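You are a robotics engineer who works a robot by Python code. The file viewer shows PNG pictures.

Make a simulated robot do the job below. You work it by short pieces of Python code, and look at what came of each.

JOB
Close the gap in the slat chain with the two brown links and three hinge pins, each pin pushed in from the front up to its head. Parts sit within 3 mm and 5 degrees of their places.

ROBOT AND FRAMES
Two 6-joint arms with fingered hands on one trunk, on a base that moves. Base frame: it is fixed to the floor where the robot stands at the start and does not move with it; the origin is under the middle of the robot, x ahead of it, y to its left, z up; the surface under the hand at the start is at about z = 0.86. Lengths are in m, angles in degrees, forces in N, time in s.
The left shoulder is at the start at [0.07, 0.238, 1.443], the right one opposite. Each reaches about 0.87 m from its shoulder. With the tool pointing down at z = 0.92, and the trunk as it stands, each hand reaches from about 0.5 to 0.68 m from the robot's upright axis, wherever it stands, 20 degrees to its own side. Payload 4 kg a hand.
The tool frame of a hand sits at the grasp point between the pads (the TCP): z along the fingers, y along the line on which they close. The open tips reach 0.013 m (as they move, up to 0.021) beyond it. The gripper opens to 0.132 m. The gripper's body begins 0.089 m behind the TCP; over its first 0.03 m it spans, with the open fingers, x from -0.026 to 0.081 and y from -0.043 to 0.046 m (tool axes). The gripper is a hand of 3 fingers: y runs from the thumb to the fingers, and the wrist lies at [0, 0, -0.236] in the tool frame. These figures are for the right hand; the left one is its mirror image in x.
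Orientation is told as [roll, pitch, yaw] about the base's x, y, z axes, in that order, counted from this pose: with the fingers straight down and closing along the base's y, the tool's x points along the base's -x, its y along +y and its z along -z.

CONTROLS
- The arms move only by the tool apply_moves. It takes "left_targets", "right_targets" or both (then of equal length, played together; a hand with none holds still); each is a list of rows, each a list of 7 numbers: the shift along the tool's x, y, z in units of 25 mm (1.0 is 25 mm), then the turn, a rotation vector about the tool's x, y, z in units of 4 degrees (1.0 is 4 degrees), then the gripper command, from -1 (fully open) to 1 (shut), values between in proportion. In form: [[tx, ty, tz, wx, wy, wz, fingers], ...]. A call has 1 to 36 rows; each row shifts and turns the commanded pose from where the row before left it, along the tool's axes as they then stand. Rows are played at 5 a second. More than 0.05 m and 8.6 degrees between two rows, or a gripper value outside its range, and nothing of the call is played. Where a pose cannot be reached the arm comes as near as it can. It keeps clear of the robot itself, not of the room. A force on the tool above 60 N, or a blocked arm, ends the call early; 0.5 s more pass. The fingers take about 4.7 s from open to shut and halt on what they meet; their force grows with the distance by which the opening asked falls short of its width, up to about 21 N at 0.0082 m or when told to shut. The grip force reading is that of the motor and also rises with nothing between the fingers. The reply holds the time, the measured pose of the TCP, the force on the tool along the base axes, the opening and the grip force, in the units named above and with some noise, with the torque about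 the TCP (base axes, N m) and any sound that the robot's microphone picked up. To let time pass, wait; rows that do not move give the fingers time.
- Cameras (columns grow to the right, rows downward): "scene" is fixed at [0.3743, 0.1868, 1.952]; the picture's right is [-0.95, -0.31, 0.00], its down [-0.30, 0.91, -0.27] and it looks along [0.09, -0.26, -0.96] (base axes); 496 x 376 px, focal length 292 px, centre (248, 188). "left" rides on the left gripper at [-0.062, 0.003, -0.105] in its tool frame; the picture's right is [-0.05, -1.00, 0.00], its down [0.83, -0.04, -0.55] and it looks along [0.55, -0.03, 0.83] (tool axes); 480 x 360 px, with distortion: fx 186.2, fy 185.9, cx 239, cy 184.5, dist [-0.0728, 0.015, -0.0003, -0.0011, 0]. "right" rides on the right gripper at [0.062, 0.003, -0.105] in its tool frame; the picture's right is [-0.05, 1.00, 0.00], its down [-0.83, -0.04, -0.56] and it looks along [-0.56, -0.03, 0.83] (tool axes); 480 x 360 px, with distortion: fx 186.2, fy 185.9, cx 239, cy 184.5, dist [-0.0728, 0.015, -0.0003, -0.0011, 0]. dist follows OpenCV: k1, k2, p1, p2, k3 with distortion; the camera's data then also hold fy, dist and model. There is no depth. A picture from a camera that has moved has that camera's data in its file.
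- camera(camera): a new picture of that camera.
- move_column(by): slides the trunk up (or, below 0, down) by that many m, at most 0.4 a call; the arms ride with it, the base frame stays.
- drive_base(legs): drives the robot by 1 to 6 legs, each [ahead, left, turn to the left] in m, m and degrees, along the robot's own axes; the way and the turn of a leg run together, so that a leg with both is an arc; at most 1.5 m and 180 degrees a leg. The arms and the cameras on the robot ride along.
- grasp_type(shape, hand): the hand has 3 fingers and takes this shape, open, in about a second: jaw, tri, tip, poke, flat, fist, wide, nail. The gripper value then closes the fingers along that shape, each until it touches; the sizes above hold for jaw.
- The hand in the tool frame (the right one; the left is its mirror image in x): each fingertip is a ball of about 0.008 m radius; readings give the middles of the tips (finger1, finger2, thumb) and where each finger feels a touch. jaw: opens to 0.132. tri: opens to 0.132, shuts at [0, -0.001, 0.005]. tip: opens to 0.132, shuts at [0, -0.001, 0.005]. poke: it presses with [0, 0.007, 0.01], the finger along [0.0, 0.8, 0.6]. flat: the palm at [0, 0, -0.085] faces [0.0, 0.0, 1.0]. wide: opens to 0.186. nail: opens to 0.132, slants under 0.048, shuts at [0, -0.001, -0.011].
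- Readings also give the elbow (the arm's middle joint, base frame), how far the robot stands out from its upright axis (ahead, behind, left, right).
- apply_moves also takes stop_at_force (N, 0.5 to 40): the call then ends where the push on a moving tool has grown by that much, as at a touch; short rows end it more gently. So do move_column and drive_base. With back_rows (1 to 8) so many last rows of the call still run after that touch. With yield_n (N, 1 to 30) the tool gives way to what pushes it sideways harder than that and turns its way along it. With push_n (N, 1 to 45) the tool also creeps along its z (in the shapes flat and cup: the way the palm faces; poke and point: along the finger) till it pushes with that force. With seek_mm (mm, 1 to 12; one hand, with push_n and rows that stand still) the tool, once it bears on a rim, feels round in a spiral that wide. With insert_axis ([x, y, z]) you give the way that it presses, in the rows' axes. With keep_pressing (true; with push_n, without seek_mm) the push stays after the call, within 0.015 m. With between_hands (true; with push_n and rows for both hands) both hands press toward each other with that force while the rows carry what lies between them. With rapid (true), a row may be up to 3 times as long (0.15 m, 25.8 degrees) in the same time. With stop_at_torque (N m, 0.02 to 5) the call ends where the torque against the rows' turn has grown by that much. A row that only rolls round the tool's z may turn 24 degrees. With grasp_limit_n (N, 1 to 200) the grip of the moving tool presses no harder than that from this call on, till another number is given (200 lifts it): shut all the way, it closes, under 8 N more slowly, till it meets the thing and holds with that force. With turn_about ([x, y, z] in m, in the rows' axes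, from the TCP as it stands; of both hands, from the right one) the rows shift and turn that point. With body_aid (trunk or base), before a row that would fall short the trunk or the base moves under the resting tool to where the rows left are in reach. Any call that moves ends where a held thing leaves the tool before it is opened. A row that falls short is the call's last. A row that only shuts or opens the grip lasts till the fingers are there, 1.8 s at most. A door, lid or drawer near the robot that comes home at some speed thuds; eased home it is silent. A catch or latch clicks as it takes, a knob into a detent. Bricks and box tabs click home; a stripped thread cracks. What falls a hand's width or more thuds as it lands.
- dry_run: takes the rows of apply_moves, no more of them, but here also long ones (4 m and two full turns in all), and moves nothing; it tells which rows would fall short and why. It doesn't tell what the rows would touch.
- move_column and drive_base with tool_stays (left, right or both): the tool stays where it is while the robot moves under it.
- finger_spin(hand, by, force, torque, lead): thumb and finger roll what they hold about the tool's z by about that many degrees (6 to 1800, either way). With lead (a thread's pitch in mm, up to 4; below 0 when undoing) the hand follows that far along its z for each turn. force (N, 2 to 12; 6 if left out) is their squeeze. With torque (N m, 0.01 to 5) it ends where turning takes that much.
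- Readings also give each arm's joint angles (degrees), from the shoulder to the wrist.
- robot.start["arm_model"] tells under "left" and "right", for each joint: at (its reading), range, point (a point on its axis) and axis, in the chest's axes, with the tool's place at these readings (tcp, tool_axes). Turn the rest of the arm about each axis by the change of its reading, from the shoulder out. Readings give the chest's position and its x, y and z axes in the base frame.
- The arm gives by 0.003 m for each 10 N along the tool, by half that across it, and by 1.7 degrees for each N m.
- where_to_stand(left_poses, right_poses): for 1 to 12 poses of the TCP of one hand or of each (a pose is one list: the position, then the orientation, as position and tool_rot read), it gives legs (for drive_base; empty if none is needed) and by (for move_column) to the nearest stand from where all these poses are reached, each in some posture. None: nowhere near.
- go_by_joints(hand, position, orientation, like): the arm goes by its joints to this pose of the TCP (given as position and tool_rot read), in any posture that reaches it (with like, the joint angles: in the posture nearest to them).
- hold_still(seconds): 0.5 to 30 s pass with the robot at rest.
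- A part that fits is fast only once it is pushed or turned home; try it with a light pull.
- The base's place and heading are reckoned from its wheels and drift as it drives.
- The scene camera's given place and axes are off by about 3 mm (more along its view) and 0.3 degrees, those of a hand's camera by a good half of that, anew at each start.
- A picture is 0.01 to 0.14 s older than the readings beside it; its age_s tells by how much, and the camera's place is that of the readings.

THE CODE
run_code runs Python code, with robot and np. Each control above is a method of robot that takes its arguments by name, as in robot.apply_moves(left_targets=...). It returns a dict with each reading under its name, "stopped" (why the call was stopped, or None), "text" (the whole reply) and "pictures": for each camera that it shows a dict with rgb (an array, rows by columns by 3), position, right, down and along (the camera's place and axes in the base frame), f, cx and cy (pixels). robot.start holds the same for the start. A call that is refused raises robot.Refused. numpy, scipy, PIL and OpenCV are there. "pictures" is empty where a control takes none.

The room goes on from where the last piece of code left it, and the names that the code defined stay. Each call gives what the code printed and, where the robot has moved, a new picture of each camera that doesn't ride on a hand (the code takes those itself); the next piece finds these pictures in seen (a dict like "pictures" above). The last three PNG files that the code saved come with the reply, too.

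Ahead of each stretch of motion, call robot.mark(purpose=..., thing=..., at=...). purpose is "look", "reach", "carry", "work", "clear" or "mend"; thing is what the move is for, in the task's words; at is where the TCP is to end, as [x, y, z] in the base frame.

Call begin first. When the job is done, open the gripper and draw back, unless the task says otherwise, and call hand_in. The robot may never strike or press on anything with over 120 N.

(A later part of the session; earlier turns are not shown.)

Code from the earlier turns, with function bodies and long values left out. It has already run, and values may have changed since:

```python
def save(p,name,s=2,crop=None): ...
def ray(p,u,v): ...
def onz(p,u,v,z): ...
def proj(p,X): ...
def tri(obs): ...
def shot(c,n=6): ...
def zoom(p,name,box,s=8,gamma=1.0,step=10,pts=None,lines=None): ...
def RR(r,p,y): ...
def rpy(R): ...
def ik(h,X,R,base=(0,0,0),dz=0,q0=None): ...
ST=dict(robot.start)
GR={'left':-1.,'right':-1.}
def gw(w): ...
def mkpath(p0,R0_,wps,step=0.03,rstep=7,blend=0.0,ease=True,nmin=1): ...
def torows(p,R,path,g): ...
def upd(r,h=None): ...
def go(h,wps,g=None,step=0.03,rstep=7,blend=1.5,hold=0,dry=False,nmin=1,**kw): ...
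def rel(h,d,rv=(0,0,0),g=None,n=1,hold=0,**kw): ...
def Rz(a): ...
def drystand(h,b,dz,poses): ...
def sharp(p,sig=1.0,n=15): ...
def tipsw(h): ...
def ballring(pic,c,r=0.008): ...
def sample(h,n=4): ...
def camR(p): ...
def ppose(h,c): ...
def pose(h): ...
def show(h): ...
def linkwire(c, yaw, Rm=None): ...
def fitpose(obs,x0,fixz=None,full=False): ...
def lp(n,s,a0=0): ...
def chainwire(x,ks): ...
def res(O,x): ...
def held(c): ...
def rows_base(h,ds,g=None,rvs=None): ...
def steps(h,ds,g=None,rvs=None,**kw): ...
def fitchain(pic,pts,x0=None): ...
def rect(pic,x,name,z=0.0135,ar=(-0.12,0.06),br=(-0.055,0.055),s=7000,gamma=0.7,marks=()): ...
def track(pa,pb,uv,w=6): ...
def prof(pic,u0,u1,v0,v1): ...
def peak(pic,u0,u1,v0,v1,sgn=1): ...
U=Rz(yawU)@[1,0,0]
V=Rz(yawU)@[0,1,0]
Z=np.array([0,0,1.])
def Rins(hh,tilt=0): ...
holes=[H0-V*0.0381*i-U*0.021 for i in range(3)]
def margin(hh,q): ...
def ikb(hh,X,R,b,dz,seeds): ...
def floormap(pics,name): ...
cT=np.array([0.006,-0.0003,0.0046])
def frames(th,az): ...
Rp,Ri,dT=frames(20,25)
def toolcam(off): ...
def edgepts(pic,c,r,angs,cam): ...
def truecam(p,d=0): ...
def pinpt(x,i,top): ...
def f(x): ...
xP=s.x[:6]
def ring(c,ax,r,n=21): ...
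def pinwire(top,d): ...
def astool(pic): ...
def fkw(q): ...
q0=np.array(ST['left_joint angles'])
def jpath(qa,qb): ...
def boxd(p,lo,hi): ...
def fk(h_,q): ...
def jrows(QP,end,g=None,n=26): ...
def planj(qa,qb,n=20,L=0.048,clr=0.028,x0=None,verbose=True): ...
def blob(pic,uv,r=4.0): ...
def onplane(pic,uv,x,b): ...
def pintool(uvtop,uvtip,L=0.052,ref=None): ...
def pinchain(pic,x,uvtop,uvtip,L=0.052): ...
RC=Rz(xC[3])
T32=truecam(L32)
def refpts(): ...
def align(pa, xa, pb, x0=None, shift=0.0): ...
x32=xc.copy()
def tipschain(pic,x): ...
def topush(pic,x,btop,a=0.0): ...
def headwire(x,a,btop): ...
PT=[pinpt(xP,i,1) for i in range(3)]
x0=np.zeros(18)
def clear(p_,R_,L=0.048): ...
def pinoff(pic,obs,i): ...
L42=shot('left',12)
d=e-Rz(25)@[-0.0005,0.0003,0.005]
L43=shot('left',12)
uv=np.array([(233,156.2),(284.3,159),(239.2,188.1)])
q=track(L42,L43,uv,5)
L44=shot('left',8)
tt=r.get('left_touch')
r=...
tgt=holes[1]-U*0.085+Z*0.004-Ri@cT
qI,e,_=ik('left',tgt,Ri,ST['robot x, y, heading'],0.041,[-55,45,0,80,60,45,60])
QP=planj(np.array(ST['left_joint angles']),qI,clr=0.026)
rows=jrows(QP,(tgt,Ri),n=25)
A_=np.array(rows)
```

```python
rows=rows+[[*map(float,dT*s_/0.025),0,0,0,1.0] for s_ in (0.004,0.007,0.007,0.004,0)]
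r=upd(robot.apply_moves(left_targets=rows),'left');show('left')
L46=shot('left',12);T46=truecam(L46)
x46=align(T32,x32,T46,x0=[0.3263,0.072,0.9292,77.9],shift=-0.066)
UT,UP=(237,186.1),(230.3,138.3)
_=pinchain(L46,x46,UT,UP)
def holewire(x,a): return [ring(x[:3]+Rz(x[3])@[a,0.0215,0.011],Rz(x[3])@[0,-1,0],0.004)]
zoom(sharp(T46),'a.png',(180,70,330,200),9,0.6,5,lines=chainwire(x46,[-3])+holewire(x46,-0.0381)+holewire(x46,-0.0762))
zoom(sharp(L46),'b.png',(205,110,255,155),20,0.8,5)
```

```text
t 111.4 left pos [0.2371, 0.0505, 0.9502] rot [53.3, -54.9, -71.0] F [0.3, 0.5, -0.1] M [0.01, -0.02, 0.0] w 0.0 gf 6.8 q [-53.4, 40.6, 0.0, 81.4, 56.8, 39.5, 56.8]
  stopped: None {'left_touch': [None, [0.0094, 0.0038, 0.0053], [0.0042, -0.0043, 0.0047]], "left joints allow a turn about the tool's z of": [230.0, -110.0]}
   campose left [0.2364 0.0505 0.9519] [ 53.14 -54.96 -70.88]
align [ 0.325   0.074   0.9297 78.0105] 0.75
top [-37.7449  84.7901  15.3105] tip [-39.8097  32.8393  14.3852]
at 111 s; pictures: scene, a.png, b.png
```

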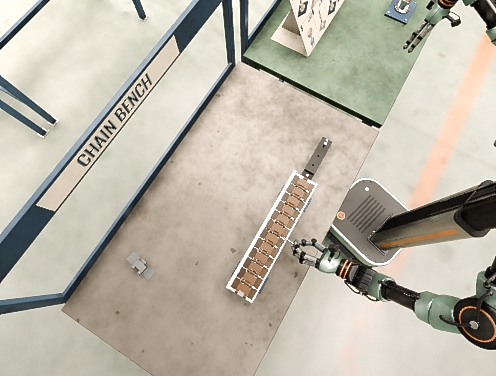

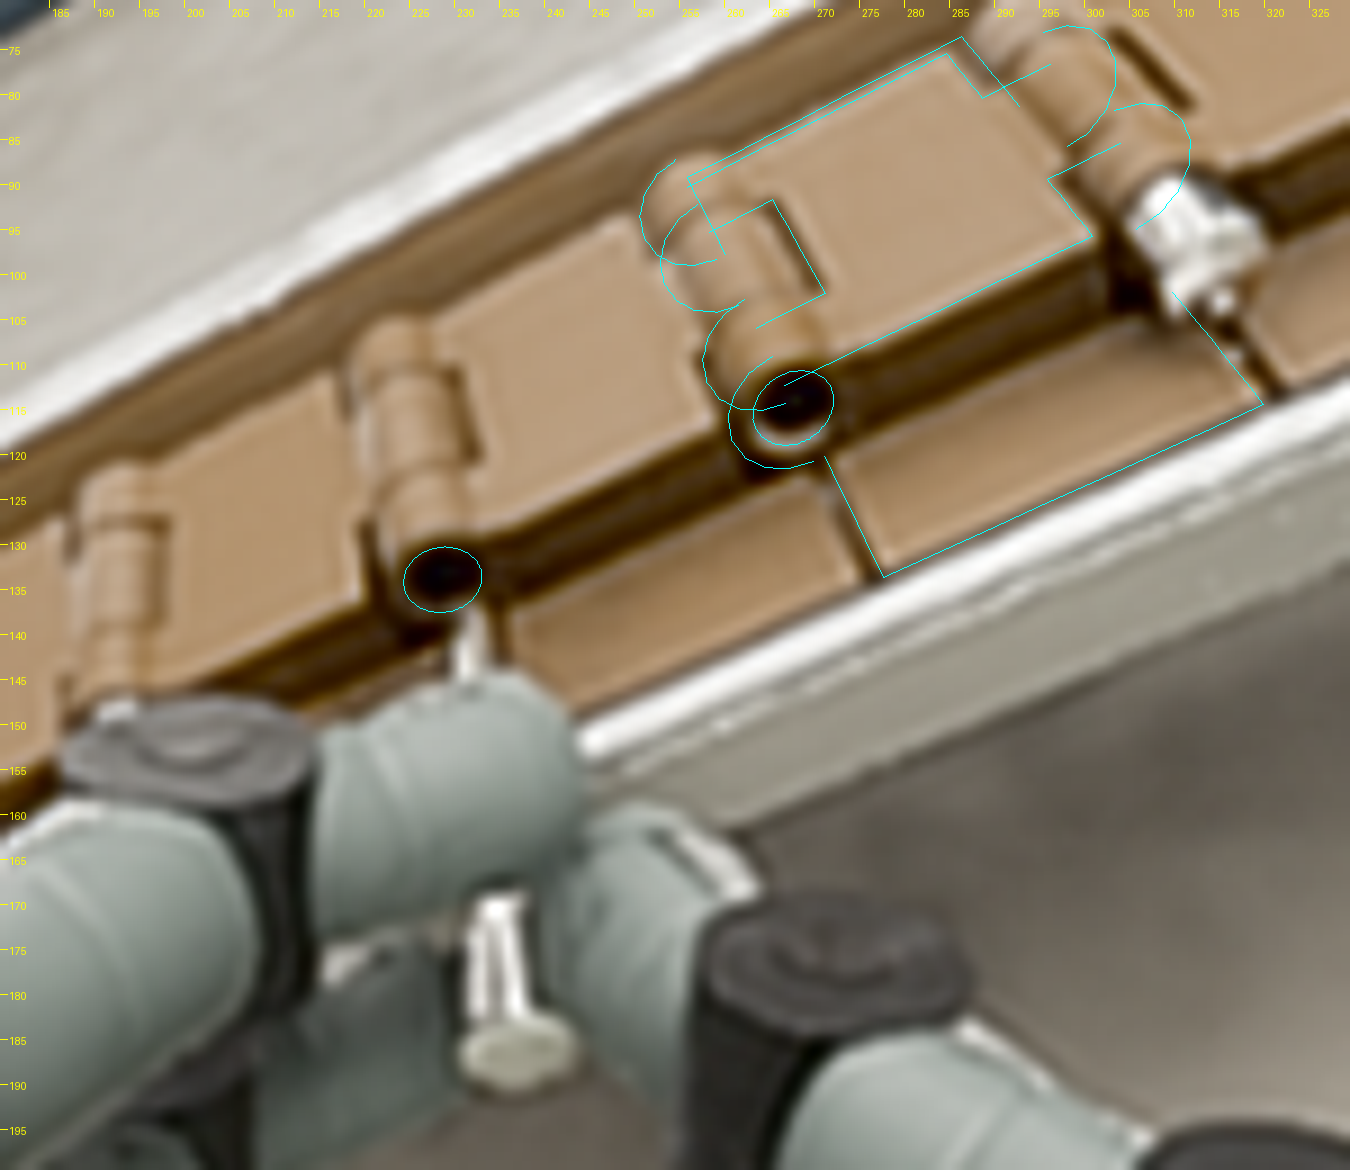

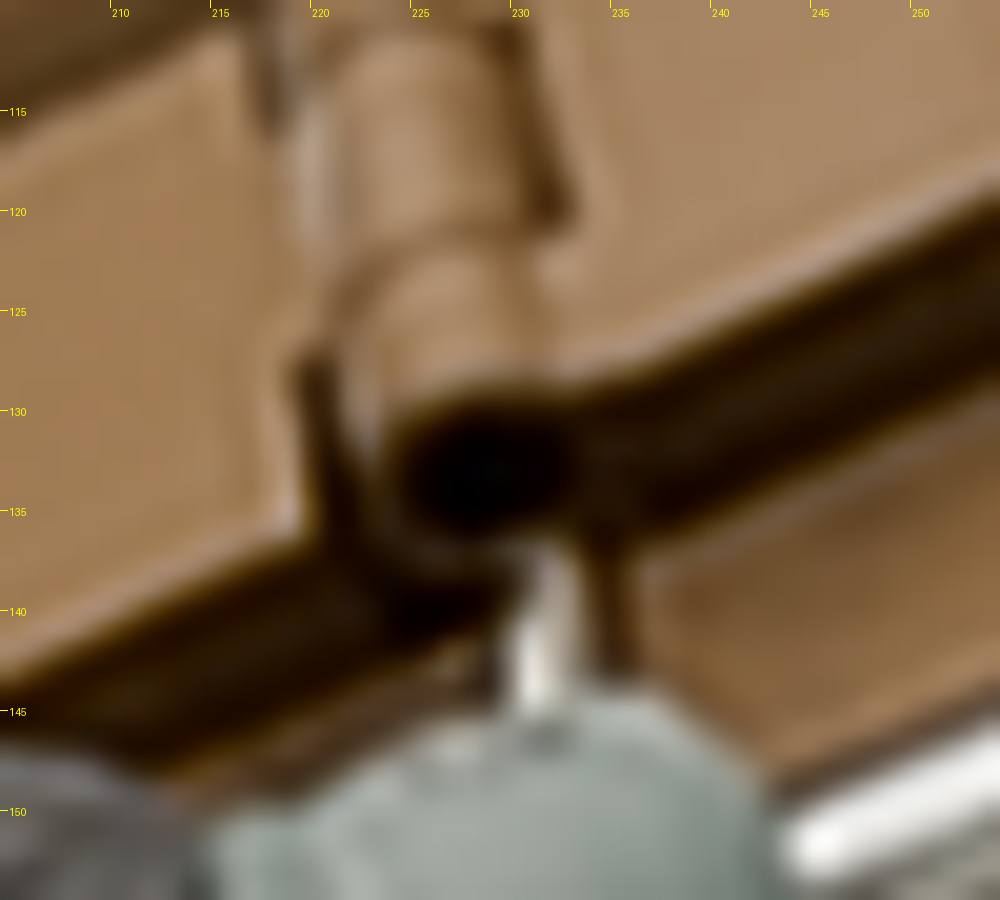

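```python
robot.mark(purpose='work',thing='second hinge pin',at=[0.276,0.039,0.948])
def tipmove(d,yaw=0,ws=(0.3,0.4,0.3,0,0),**kw):
    p,R=pose('left');tip=R@pintool(UT,UP)[1];D=RC@np.array(d)+tip-Rz(yaw)@tip
    return steps('left',[D*w for w in ws],rvs=[np.array([0,0,yaw*w]) for w in ws],**kw)
r=tipmove([0.0014,-0.008,-0.0027],2.0)
L47=shot('left',12);T47=truecam(L47)
x47=align(T46,x46,T47,shift=-0.04);_=pinchain(L47,x47,UT,UP)
zoom(sharp(T47),'a.png',(205,105,285,200),13,0.5,5,lines=holewire(x47,-0.0762))
```

```text
t 112.5 left pos [0.2424, 0.0465, 0.9478] rot [53.2, -54.8, -69.2] F [0.3, 0.2, 0.1] M [-0.03, 0.0, -0.02] w 0.0 gf 6.9 q [-52.0, 39.8, 0.0, 81.7, 59.4, 38.2, 54.1]
  stopped: None {'left_mean force': [0.02, -0.46, -0.35], 'left_touch': [None, [0.0092, 0.0036, 0.0064], [0.0044, -0.0043, 0.0052]], 'right_mean force': [0.04, -0.04, 0.43], "left joints allow a turn about the tool's z of": [220.0, -120.0]}
align [ 0.3264  0.072   0.9294 77.8445] 0.37
top [-38.6913  78.1424  12.1702] tip [-39.1078  26.1534  11.1843]
at 113 s; pictures: scene, a.png
```

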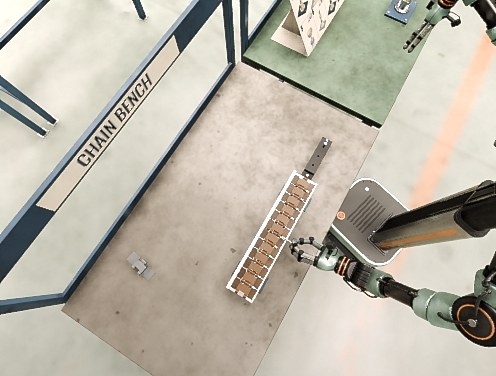

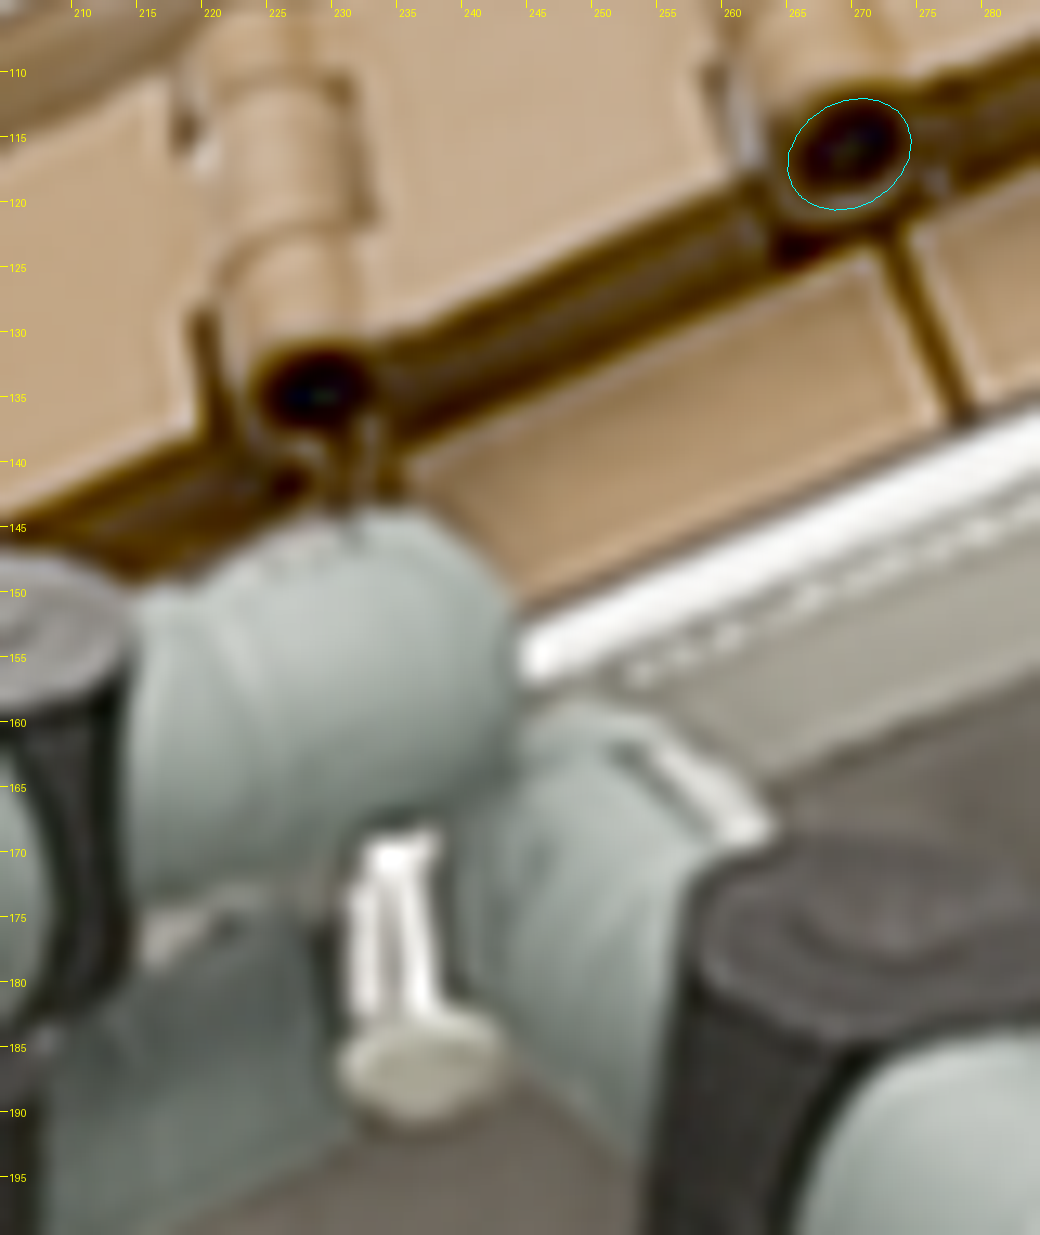

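```python
print(onplane(T47,(228.9,134.8),x47,0.0215)*1000)
r=steps('left',[RC@[0.001,-0.001,0.0001]]+[RC@[0,-0.001,0]]*6+[RC@[0,-0.002,0]]*12,stop_at_force=2);show('left')
L48=shot('left',12);T48=truecam(L48)
x48=align(T47,x47,T48,shift=-0.04);o=pinchain(L48,x48,UT,UP);tipschain(L48,x48)
zoom(sharp(L48),'a.png',(185,110,305,210),11,0.6,5)
```

```text
[-38.5338  21.5     11.6818]
t 116.8 left pos [0.276, 0.0411, 0.9495] rot [53.2, -54.8, -69.2] F [-1.0, -0.4, 0.3] M [0.01, -0.03, -0.01] w 0.0 gf 7.1 q [-48.1, 41.0, 0.0, 80.7, 60.6, 34.9, 53.5]
  stopped: None {'left_touch': [None, [0.0093, 0.0035, 0.0062], [0.0035, -0.0038, 0.0054]], "left joints allow a turn about the tool's z of": [220.0, -120.0]}
   campose left [0.2738 0.0425 0.9481] [ 53.05 -54.71 -69.19]
align [ 0.3251  0.0734  0.9279 77.6494] 0.59
top [-37.5584  46.6203  13.3284] tip [-37.8213  -5.3677  12.2391]
tips f1,f2,thumb [[-44.6, 36.3, 30.3], [-27.8, 40.5, 12.6], [-48.7, 40.6, 14.8]]
at 117 s; pictures: scene, a.png
```

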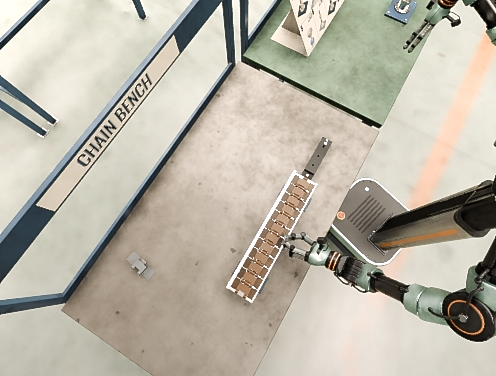

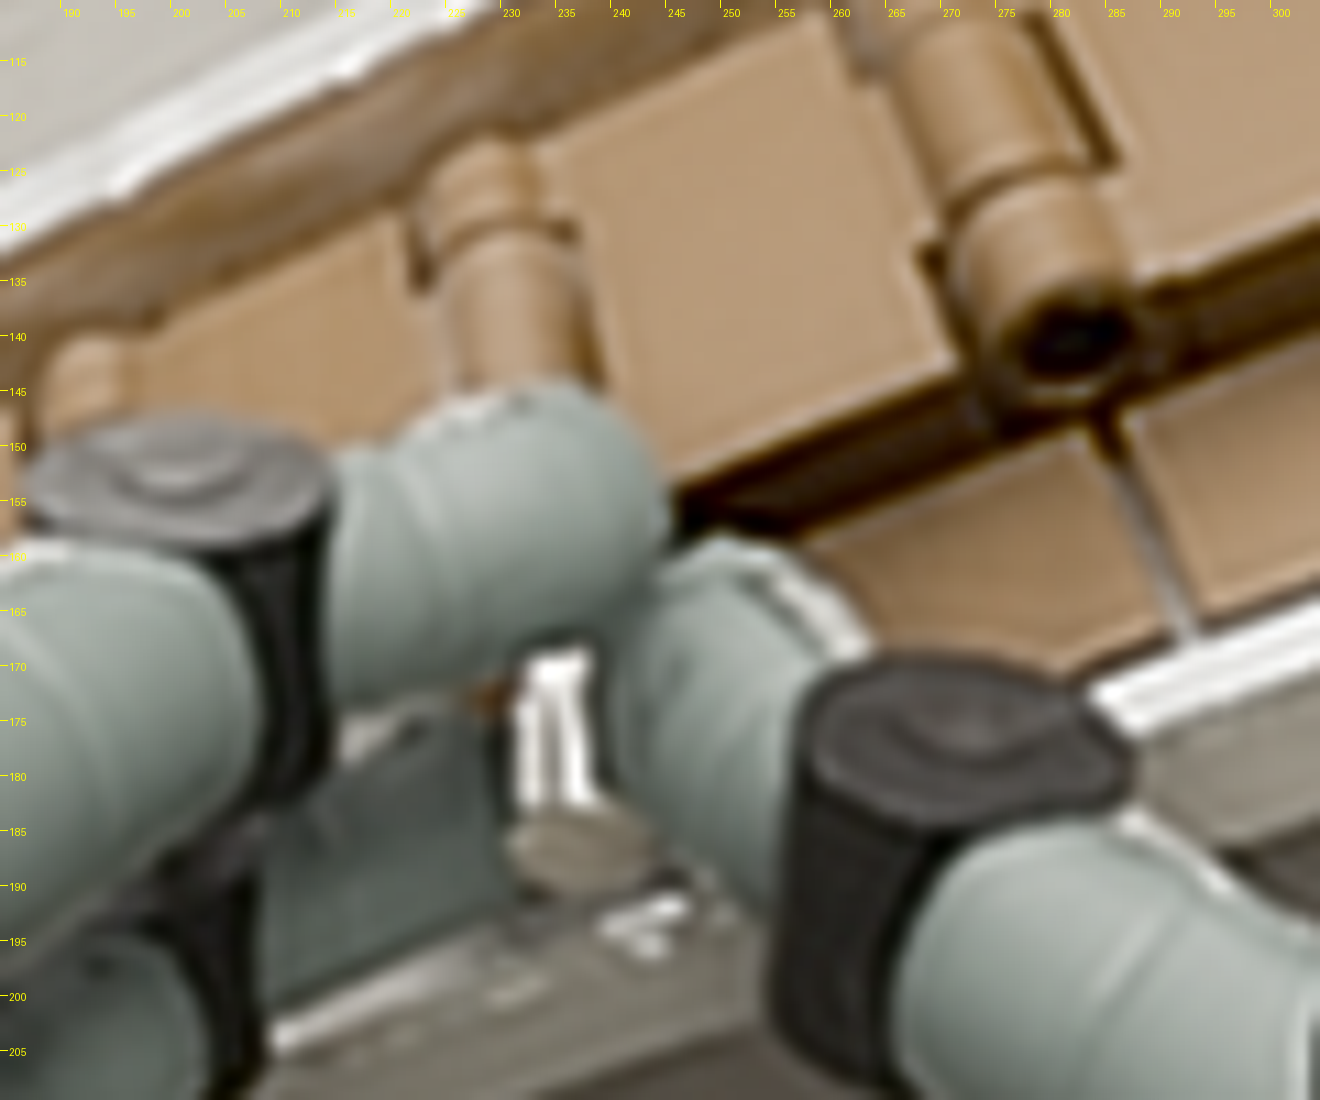

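```python
rows=topush(L48,x48,0.0466,-0.0378)
r=upd(robot.apply_moves(left_targets=rows),'left');print(r['left_fingertips'])
L49=shot('left',12);T49=truecam(L49)
x49=align(T47,x47,T49,shift=-0.04);TT=tipschain(L49,x49)
zoom(sharp(T49),'a.png',(155,100,305,210),9,0.6,5,lines=headwire(x49,-0.0381,0.0466)[:1])
```

```text
t 119.2 left pos [0.2524, 0.0321, 0.953] rot [33.1, -66.1, -51.4] F [0.4, -0.2, 0.5] M [-0.01, -0.02, 0.02] w 0.0129 gf 0.1 q [-51.0, 41.1, 0.0, 80.8, 52.0, 37.8, 75.5]
  stopped: None {"left joints allow a turn about the tool's z of": [240.0, -90.0]}
[[-0.012, 0.0138, 0.0049], [0.0121, 0.0144, 0.0046], [0.0006, -0.0147, 0.0039]]
align [ 0.3251  0.0724  0.9282 77.9369] 0.49
tips f1,f2,thumb [[-44.3, 52.7, 35.6], [-37.6, 60.4, 13.8], [-68.6, 61.6, 18.2]]
at 119 s; pictures: scene, a.png
```

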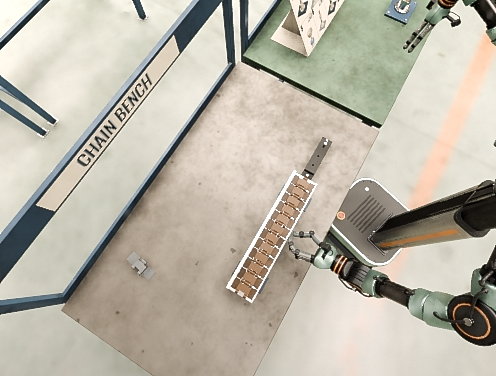

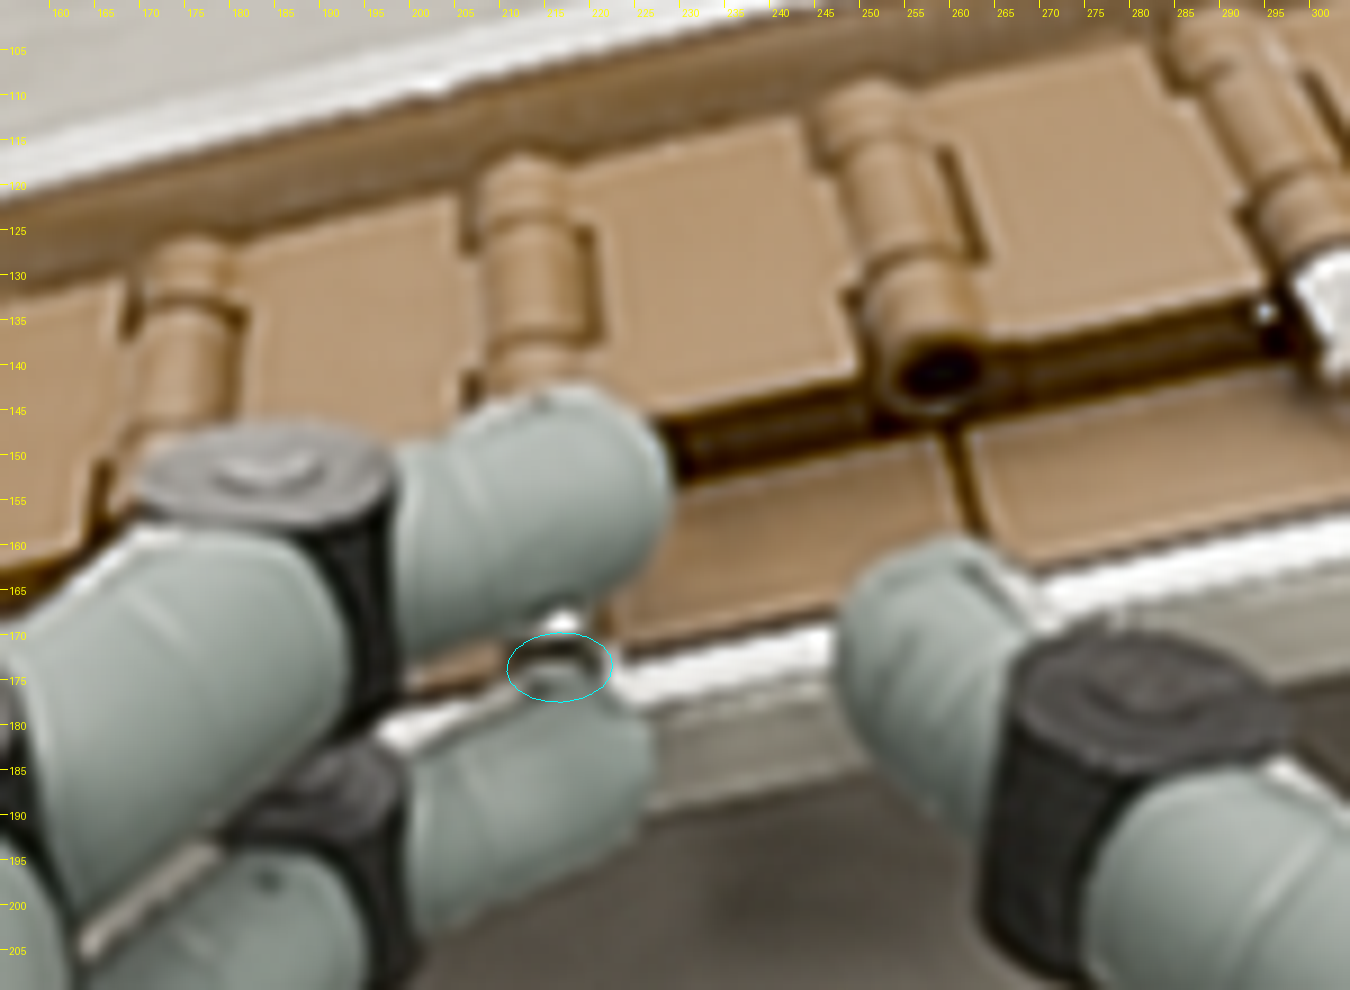

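```python
r=steps('left',[RC@[0.0012,-0.002,-0.0007]]+[RC@[0,-0.0025,0]]*7+[RC@[0,-0.001,0]]*6+[[0,0,0]]*3,stop_at_force=8);show('left');print(r['left_fingertips'])
L50=shot('left',12);T50=truecam(L50)
x50=align(T49,x49,T50,shift=-0.04);tipschain(L50,x50)
zoom(sharp(T50),'a.png',(175,110,305,220),10,0.6,5,lines=headwire(x50,-0.0381,0.031)[:1])
```

```text
t 123.5 left pos [0.2731, 0.0307, 0.953] rot [33.4, -66.1, -51.3] F [-3.4, 0.0, 0.7] M [0.0, 0.01, 0.06] w 0.0121 gf 0.1 q [-48.3, 41.9, 0.0, 79.8, 52.4, 35.5, 75.6]
  stopped: stopped in row 17 (left hand): the force on the tool changed by as much as was asked; the commanded pose now lies on the row's line, as far along as the tool got {'left_mean force': [-5.4, 1.98, 1.72], 'left_touch': [None, [0.0073, 0.0124, 0.0149], None], 'right_mean force': [0.04, 0.05, -0.3], "left joints allow a turn about the tool's z of": [250.0, -90.0], 'stopped in row 17 (left hand)': "the force on the tool changed by as much as was asked; the commanded pose now lies on the row's line, as far along as the tool got"}
   campose left [0.2752 0.0313 0.9512] [ 33.48 -65.96 -51.33]
[[-0.012, 0.0138, 0.0049], [0.0117, 0.0144, 0.0063], [0.0006, -0.0147, 0.0039]]
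align [ 0.3273  0.0723  0.9285 77.989 ] 0.5
tips f1,f2,thumb [[-41.2, 32.3, 35.3], [-34.6, 38.4, 13.3], [-65.4, 41.2, 17.7]]
at 125 s; pictures: scene, a.png
```

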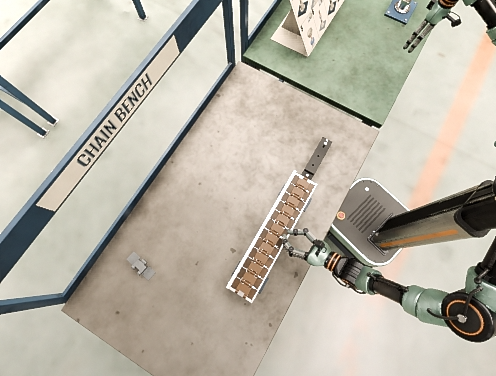

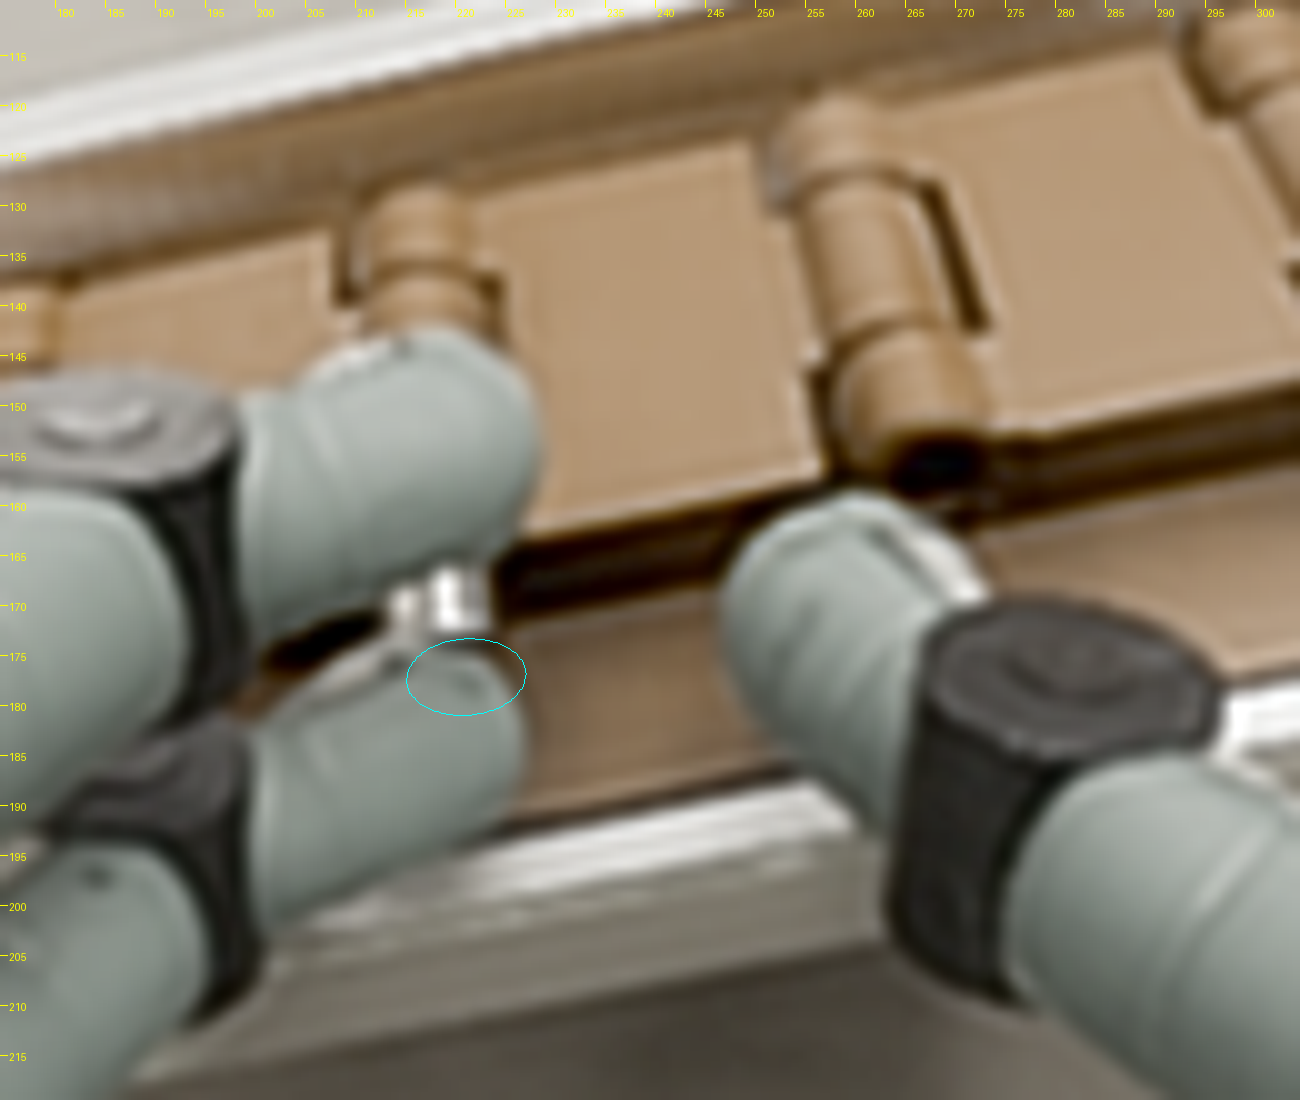

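```python
robot.mark(purpose='clear',thing='second hinge pin',at=[0.225,0.035,0.951])
d=RC@[-0.004,0.046,0.0]
r=steps('left',[RC@[0,0.004,0]]+[d*w for w in (0.2,0.3,0.3,0.2)]);show('left')
L51=shot('left',12);T51=truecam(L51)
x51=align(T49,x49,T51,shift=-0.04)
zoom(sharp(T51),'a.png',(150,80,320,170),8,0.6,5,lines=sum([headwire(x51,i*0.0381,0.031)[:1] for i in (0,-1,-3)],[]))
tg3=PT[2]+Z*0.007-Rp@cT
qP,e,_=ik('left',tg3+Z*0.018,Rp,ST['robot x, y, heading'],0.041,q0);print(qP,e)
QP=planj(np.array(ST['left_joint angles']),qP,L=0.005,x0=x0,clr=0.022)
rows=jrows(QP,(tg3+Z*0.018,Rp),gw(0.016),n=22)+[[*map(float,dT*s_/0.025),0,0,0,gw(0.016)] for s_ in (0.005,0.007,0.004,0.002,0)]
print(robot.dry_run(left_targets=rows)['text'])
```

```text
t 126.7 left pos [0.2243, 0.0363, 0.9519] rot [33.2, -66.2, -51.3] F [0.2, -0.8, -0.1] M [-0.01, 0.0, 0.04] w 0.0121 gf 0.1 q [-54.4, 40.0, 0.0, 81.9, 51.8, 40.5, 74.7]
  stopped: None {"left joints allow a turn about the tool's z of": [240.0, -90.0]}
   campose left [0.2242 0.0376 0.9523] [ 33.26 -66.03 -51.19]
align [ 0.3259  0.0733  0.9292 77.811 ] 0.54
[  13.    3.    0.   80.   19. -105.  116.] 0.0
[-54.  40.  82.  52.  40.  75.] tcp [-0.098 -0.054  0.014] tip [-0.091 -0.053  0.006] 0.037
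[-55.  41.  85.  51.  35.  77.] tcp [-0.095 -0.076  0.006] tip [-0.088 -0.076 -0.002] 0.029
[-55.  41.  88.  49.  30.  80.] tcp [-0.093 -0.098 -0.001] tip [-0.086 -0.098 -0.009] 0.025
[-55.  42.  91.  48.  24.  82.] tcp [-0.092 -0.12  -0.007] tip [-0.086 -0.121 -0.015] 0.023
[-55.  42.  94.  47.  18.  85.] tcp [-0.093 -0.142 -0.011] tip [-0.088 -0.143 -0.02 ] 0.023
[-54.  43.  97.  47.  12.  88.] tcp [-0.094 -0.163 -0.015] tip [-0.089 -0.165 -0.024] 0.023
[-54.  43. 100.  46.   5.  91.] tcp [-0.096 -0.185 -0.018] tip [-0.092 -0.187 -0.027] 0.024
[-52.  43. 103.  45.  -3.  94.] tcp [-0.097 -0.207 -0.02 ] tip [-0.095 -0.209 -0.03 ] 0.026
[-50.  42. 106.  44. -11.  97.] tcp [-0.099 -0.229 -0.022] tip [-0.097 -0.231 -0.032] 0.027
[-48.  41. 108.  43. -21. 100.] tcp [-0.098 -0.25  -0.022] tip [-0.098 -0.253 -0.032] 0.027
[-44.  38. 110.  42. -31. 102.] tcp [-0.097 -0.271 -0.021] tip [-0.097 -0.273 -0.031] 0.025
[-39.  35. 112.  41. -42. 104.] tcp [-0.092 -0.291 -0.019] tip [-0.093 -0.293 -0.029] 0.021
[-34.  32. 113.  39. -53. 106.] tcp [-0.085 -0.309 -0.015] tip [-0.087 -0.311 -0.025] 0.022
[-28.  27. 112.  37. -64. 108.] tcp [-0.076 -0.327 -0.01 ] tip [-0.079 -0.329 -0.02 ] 0.031
[-22.  23. 111.  35. -74. 109.] tcp [-0.066 -0.344 -0.005] tip [-0.069 -0.346 -0.014] 0.045
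[-16.  19. 108.  32. -82. 110.] tcp [-0.054 -0.361  0.   ] tip [-0.058 -0.363 -0.009] 0.044
[ -9.  15. 105.  30. -90. 111.] tcp [-0.042 -0.378  0.004] tip [-0.047 -0.38  -0.005] 0.043
[ -4.  11. 100.  27. -95. 112.] tcp [-0.03  -0.394  0.005] tip [-0.035 -0.396 -0.003] 0.037
[   2.    8.   94.   24. -100.  113.] tcp [-0.018 -0.409  0.005] tip [-0.024 -0.411 -0.003] 0.025
[   8.    5.   87.   22. -103.  115.] tcp [-0.008 -0.424  0.004] tip [-0.014 -0.426 -0.004] 0.021
[  13.    3.   80.   19. -105.  116.] tcp [ 0.001 -0.44   0.004] tip [-0.006 -0.442 -0.003] 0.014
every row is in reach
left fingertips at the last pose, as now bent (base frame): [[0.251, -0.349, 0.914], [0.228, -0.346, 0.92], [0.239, -0.377, 0.923]]
at 127 s; pictures: scene, a.png
```

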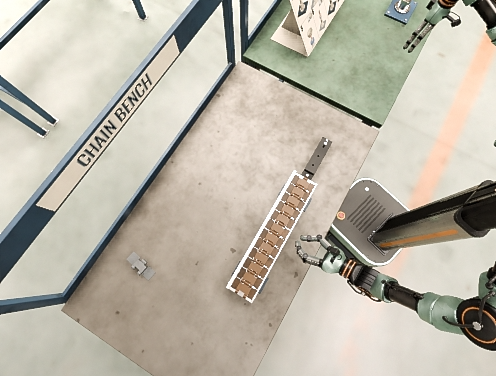

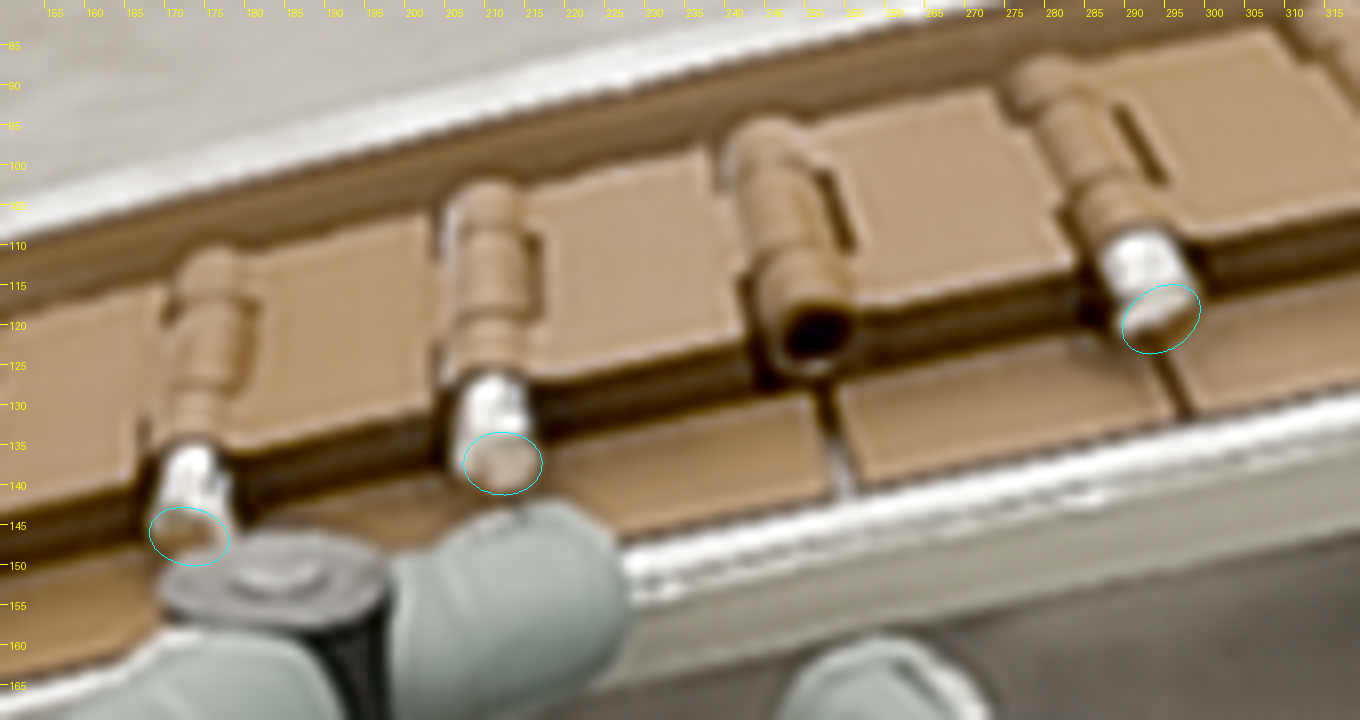

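```python
robot.mark(purpose='reach',thing='third hinge pin',at=list(map(float,tg3-Z*0.012)))
GR['left']=gw(0.016)
r=upd(robot.apply_moves(left_targets=rows),'left');show('left');print(tg3,r['left_fingertips'])
L52=shot('left',12)
zoom(sharp(truecam(L52)),'a.png',(90,110,290,215),7,0.7,5,pts=[pinpt(xP,i,t) for i in range(3) for t in (0,1)])
```

```text
t 132.3 left pos [0.2397, -0.3615, 0.9234] rot [-10.2, 17.3, -5.9] F [-0.3, -1.4, 1.2] M [-0.02, 0.02, -0.01] w 0.0153 gf 0.1 q [13.0, 3.2, 0.0, 76.6, 19.2, -101.4, 114.6]
  stopped: None {"left joints allow a turn about the tool's z of": [280.0, -50.0]}
   campose left [ 0.2415 -0.3615  0.9235] [-10.11  17.19  -5.86]
[ 0.2402 -0.36    0.9252] [[-0.012, 0.0166, 0.0048], [0.0117, 0.0153, 0.0056], [-0.0003, -0.0171, 0.0042]]
at 132 s; pictures: scene, a.png
```

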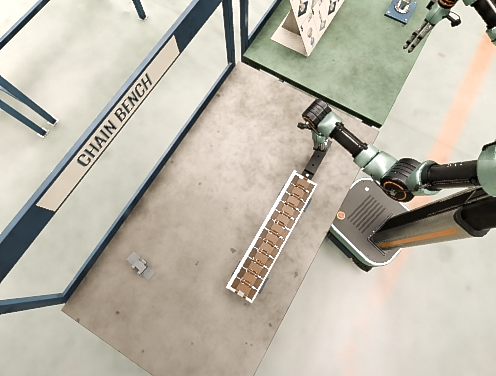

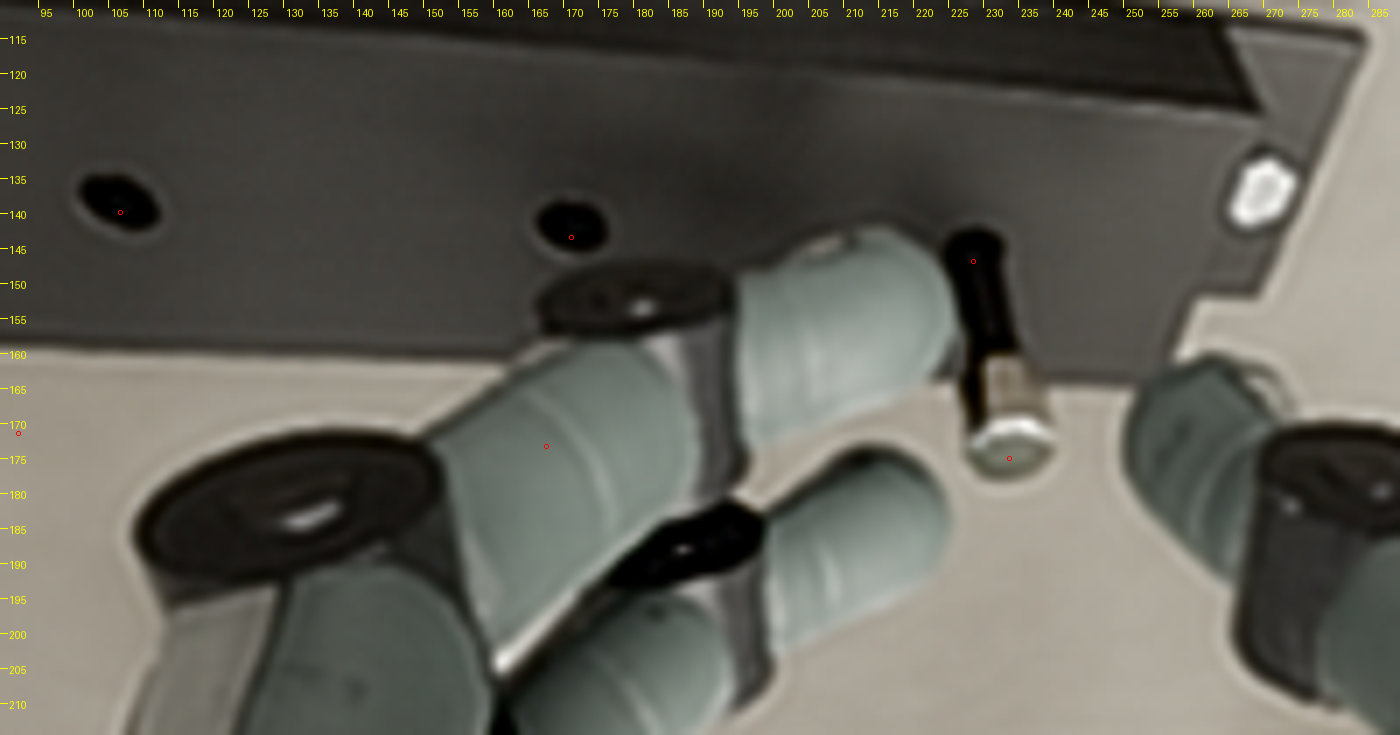

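```python
uv=np.array([(106.5,138.4),(171.3,141.8),(228.8,145),(233.8,173.6)])
e=pinoff(L52,[(0,0,uv[0]),(1,0,uv[1]),(2,0,uv[2]),(2,1,uv[3])],2)
d=e-Rz(25)@[-0.0005,0.0005,0.0045]
r=steps('left',[d*[0.6,0.6,0.3],d*[0.4,0.4,0.4],d*[0,0,0.3],[0,0,0]]);show('left')
L53=shot('left',12)
zoom(astool(sharp(L53)),'a.png',(90,125,280,215),7.5,0.7,5,lines=pinwire(cT-dT*0.0045,dT)[:1])
```

```text
cam corr [-0.9928  0.2253  0.5903] [ 0.2 -0.4 -0.3  0.  -0.1  1.3  0.3 -0.5 -1.1  0.3  0.7] top - pinch in m,n,z [ 0.3258  1.3184 -5.8904]
t 133.2 left pos [0.2405, -0.3606, 0.9147] rot [-10.2, 17.3, -5.8] F [-0.7, 0.1, 0.4] M [-0.01, 0.0, 0.02] w 0.0153 gf 0.0 q [13.2, 3.3, 0.0, 74.5, 19.2, -99.7, 114.0]
  stopped: None {"left joints allow a turn about the tool's z of": [280.0, -50.0]}
   campose left [ 0.24   -0.359   0.9131] [-10.16  17.32  -5.84]
at 133 s; pictures: scene, a.png
```

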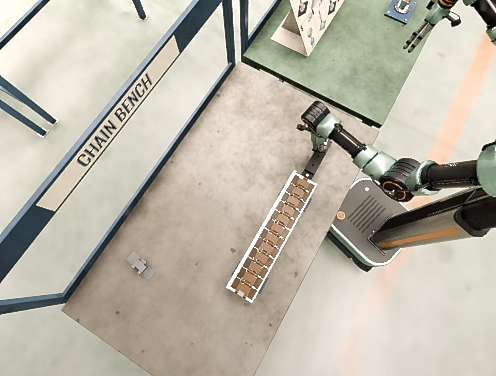

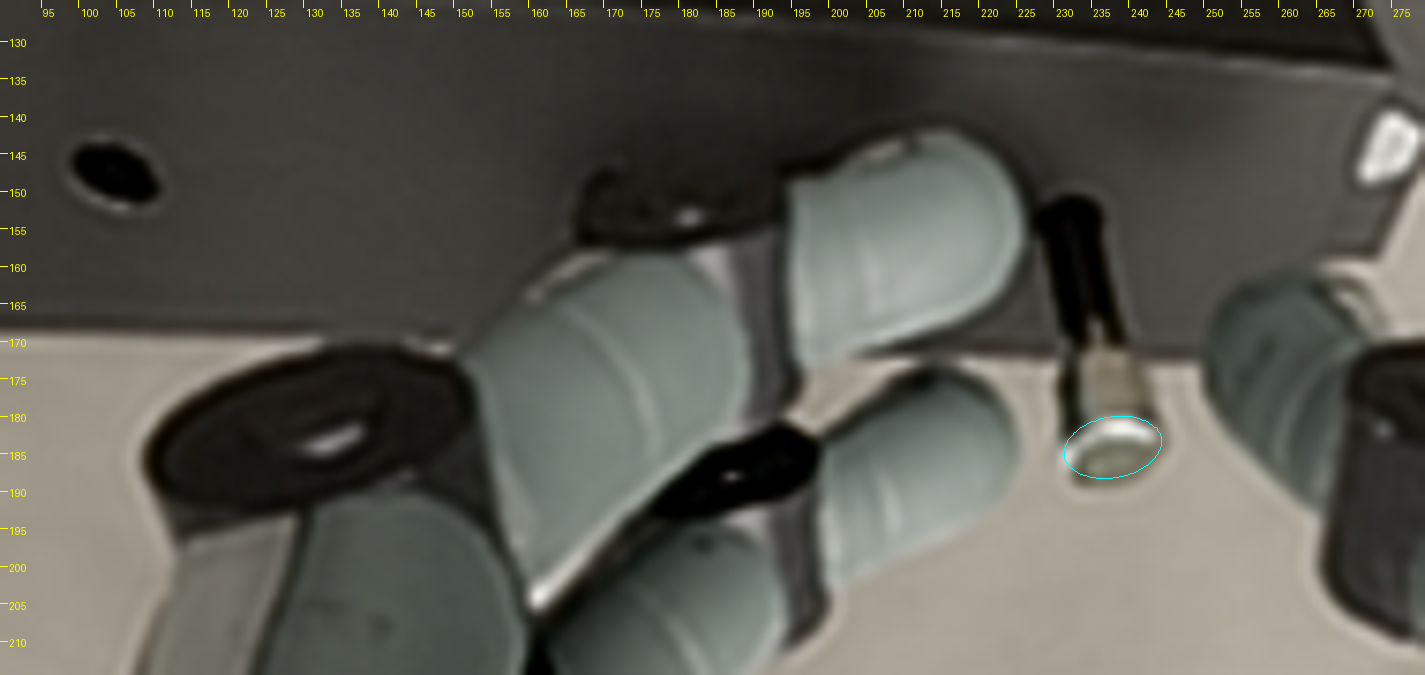

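```python
e=pinoff(L53,[(0,0,(105,147.7)),(2,0,(232.3,153.6)),(2,1,(237.7,184.8))],2)
r=steps('left',[[0,0,0]]*3,g=1.0,grasp_limit_n=7);print(r['left_fingertips'])
tt=r.get('left_touch')
if tt and tt[1] and tt[2]:
    robot.mark(purpose='carry',thing='third hinge pin',at=[0.23,0.012,0.95])
    r=steps('left',[[0,0,z] for z in (0.002,0.005,0.007,0.008,0.008,0.005)]);print(r['left_fingertips'])
    PINV=None
    tgt=holes[2]-U*0.085+Z*0.003+V*0.001-Ri@cT
    qI,e,_=ik('left',tgt,Ri,ST['robot x, y, heading'],0.041,[-55,45,0,80,60,45,60]);print(qI,e)
    QP=planj(np.array(ST['left_joint angles']),qI,clr=0.026)
    rows=jrows(QP,(tgt,Ri),n=25)+[[*map(float,dT*s_/0.025),0,0,0,1.0] for s_ in (0.004,0.007,0.007,0.004,0)]
    print(robot.dry_run(left_targets=rows)['text'])
L54=shot('left',12)
zoom(astool(sharp(L54)),'b.png',(195,105,285,205),12,0.7,5,lines=pinwire(cT-dT*0.0045,dT)[:3])
```

```text
cam corr [ 1.0421 -0.7199  0.9208] [-0.7 -0.2 -0.3  0.9  1.2 -0.7  1.2 -0.8  1. ] top - pinch in m,n,z [-0.8216  0.1677  4.1426]
t 134.8 left pos [0.2403, -0.3606, 0.9149] rot [-10.3, 17.1, -5.9] F [0.5, -1.3, 0.3] M [-0.03, 0.01, -0.02] w 0.0009 gf 6.8 q [13.1, 3.3, 0.0, 74.6, 19.2, -99.7, 114.0]
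  stopped: None {'left_mean force': [-0.03, -0.02, 0.09], 'left_touch': [None, [0.0089, 0.0058, 0.0061], [0.004, -0.0041, 0.0049]], 'right_mean force': [-0.02, -0.13, 0.16], "left joints allow a turn about the tool's z of": [280.0, -50.0]}
[[-0.0116, 0.0029, 0.0032], [0.0128, 0.0108, 0.0058], [0.0001, -0.0089, 0.0037]]
t 136.5 left pos [0.2413, -0.3609, 0.9499] rot [-10.3, 17.1, -5.9] F [-0.4, -0.4, 0.4] M [0.0, 0.01, 0.0] w 0.0009 gf 7.1 q [12.6, 3.6, 0.0, 81.7, 20.0, -105.9, 116.2]
  stopped: None {'left_touch': [None, [0.0086, 0.0045, 0.0052], [0.0042, -0.0036, 0.0049]], "left joints allow a turn about the tool's z of": [280.0, -50.0]}
[[-0.0116, 0.0029, 0.0032], [0.0128, 0.0108, 0.0058], [0.0001, -0.0089, 0.0037]]
[-56.  36.   0.  87.  57.  39.  50.] 0.0
[  13.    4.   82.   20. -106.  116.] tcp [ 0.004 -0.437  0.011] tip [-0.003 -0.439 -0.039] 0.017
[   8.    6.   89.   22. -104.  114.] tcp [-0.004 -0.425  0.016] tip [-0.007 -0.428 -0.035] 0.021
[   3.    8.   96.   25. -102.  112.] tcp [-0.014 -0.412  0.02 ] tip [-0.013 -0.417 -0.03 ] 0.026
[ -3.  11. 102.  27. -98. 110.] tcp [-0.025 -0.399  0.023] tip [-0.02  -0.405 -0.028] 0.028
[ -8.  14. 107.  29. -93. 108.] tcp [-0.036 -0.385  0.022] tip [-0.028 -0.392 -0.028] 0.029
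[-14.  18. 111.  32. -86. 106.] tcp [-0.047 -0.37   0.018] tip [-0.035 -0.378 -0.03 ] 0.03
[-21.  22. 113.  34. -77. 104.] tcp [-0.058 -0.355  0.013] tip [-0.042 -0.365 -0.035] 0.03
[-27.  26. 115.  37. -66. 101.] tcp [-0.069 -0.341  0.006] tip [-0.049 -0.352 -0.04 ] 0.033
[-34.  30. 115.  39. -54.  98.] tcp [-0.079 -0.326 -0.001] tip [-0.056 -0.339 -0.045] 0.033
[-39.  34. 114.  41. -42.  95.] tcp [-0.089 -0.311 -0.007] tip [-0.062 -0.325 -0.048] 0.025
[-45.  36. 113.  42. -31.  91.] tcp [-0.098 -0.293 -0.011] tip [-0.068 -0.308 -0.049] 0.026
[-49.  38. 111.  44. -19.  87.] tcp [-0.106 -0.274 -0.013] tip [-0.072 -0.289 -0.048] 0.027
[-53.  38. 108.  45.  -9.  82.] tcp [-0.113 -0.253 -0.014] tip [-0.075 -0.267 -0.046] 0.028
[-55.  38. 106.  47.  -0.  78.] tcp [-0.118 -0.231 -0.014] tip [-0.078 -0.244 -0.042] 0.031
[-57.  38. 103.  48.   7.  73.] tcp [-0.123 -0.209 -0.013] tip [-0.08  -0.22  -0.038] 0.033
[-58.  37. 100.  49.  14.  68.] tcp [-0.125 -0.187 -0.012] tip [-0.08  -0.196 -0.034] 0.033
[-58.  36.  97.  50.  20.  64.] tcp [-0.126 -0.166 -0.01 ] tip [-0.079 -0.172 -0.029] 0.032
[-58.  36.  95.  52.  25.  60.] tcp [-0.124 -0.144 -0.007] tip [-0.076 -0.149 -0.022] 0.029
[-58.  36.  92.  53.  30.  56.] tcp [-0.121 -0.123 -0.002] tip [-0.072 -0.125 -0.015] 0.025
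[-57.  36.  90.  55.  35.  53.] tcp [-0.116 -0.1    0.004] tip [-0.066 -0.1   -0.006] 0.019
[-56.  36.  87.  57.  39.  50.] tcp [-0.111 -0.078  0.012] tip [-0.06  -0.075  0.005] 0.013
every row is in reach
left fingertips at the last pose, as now bent (base frame): [[0.235, 0.008, 0.96], [0.235, 0.026, 0.943], [0.229, 0.005, 0.945]]
at 136 s; pictures: scene, b.png
```

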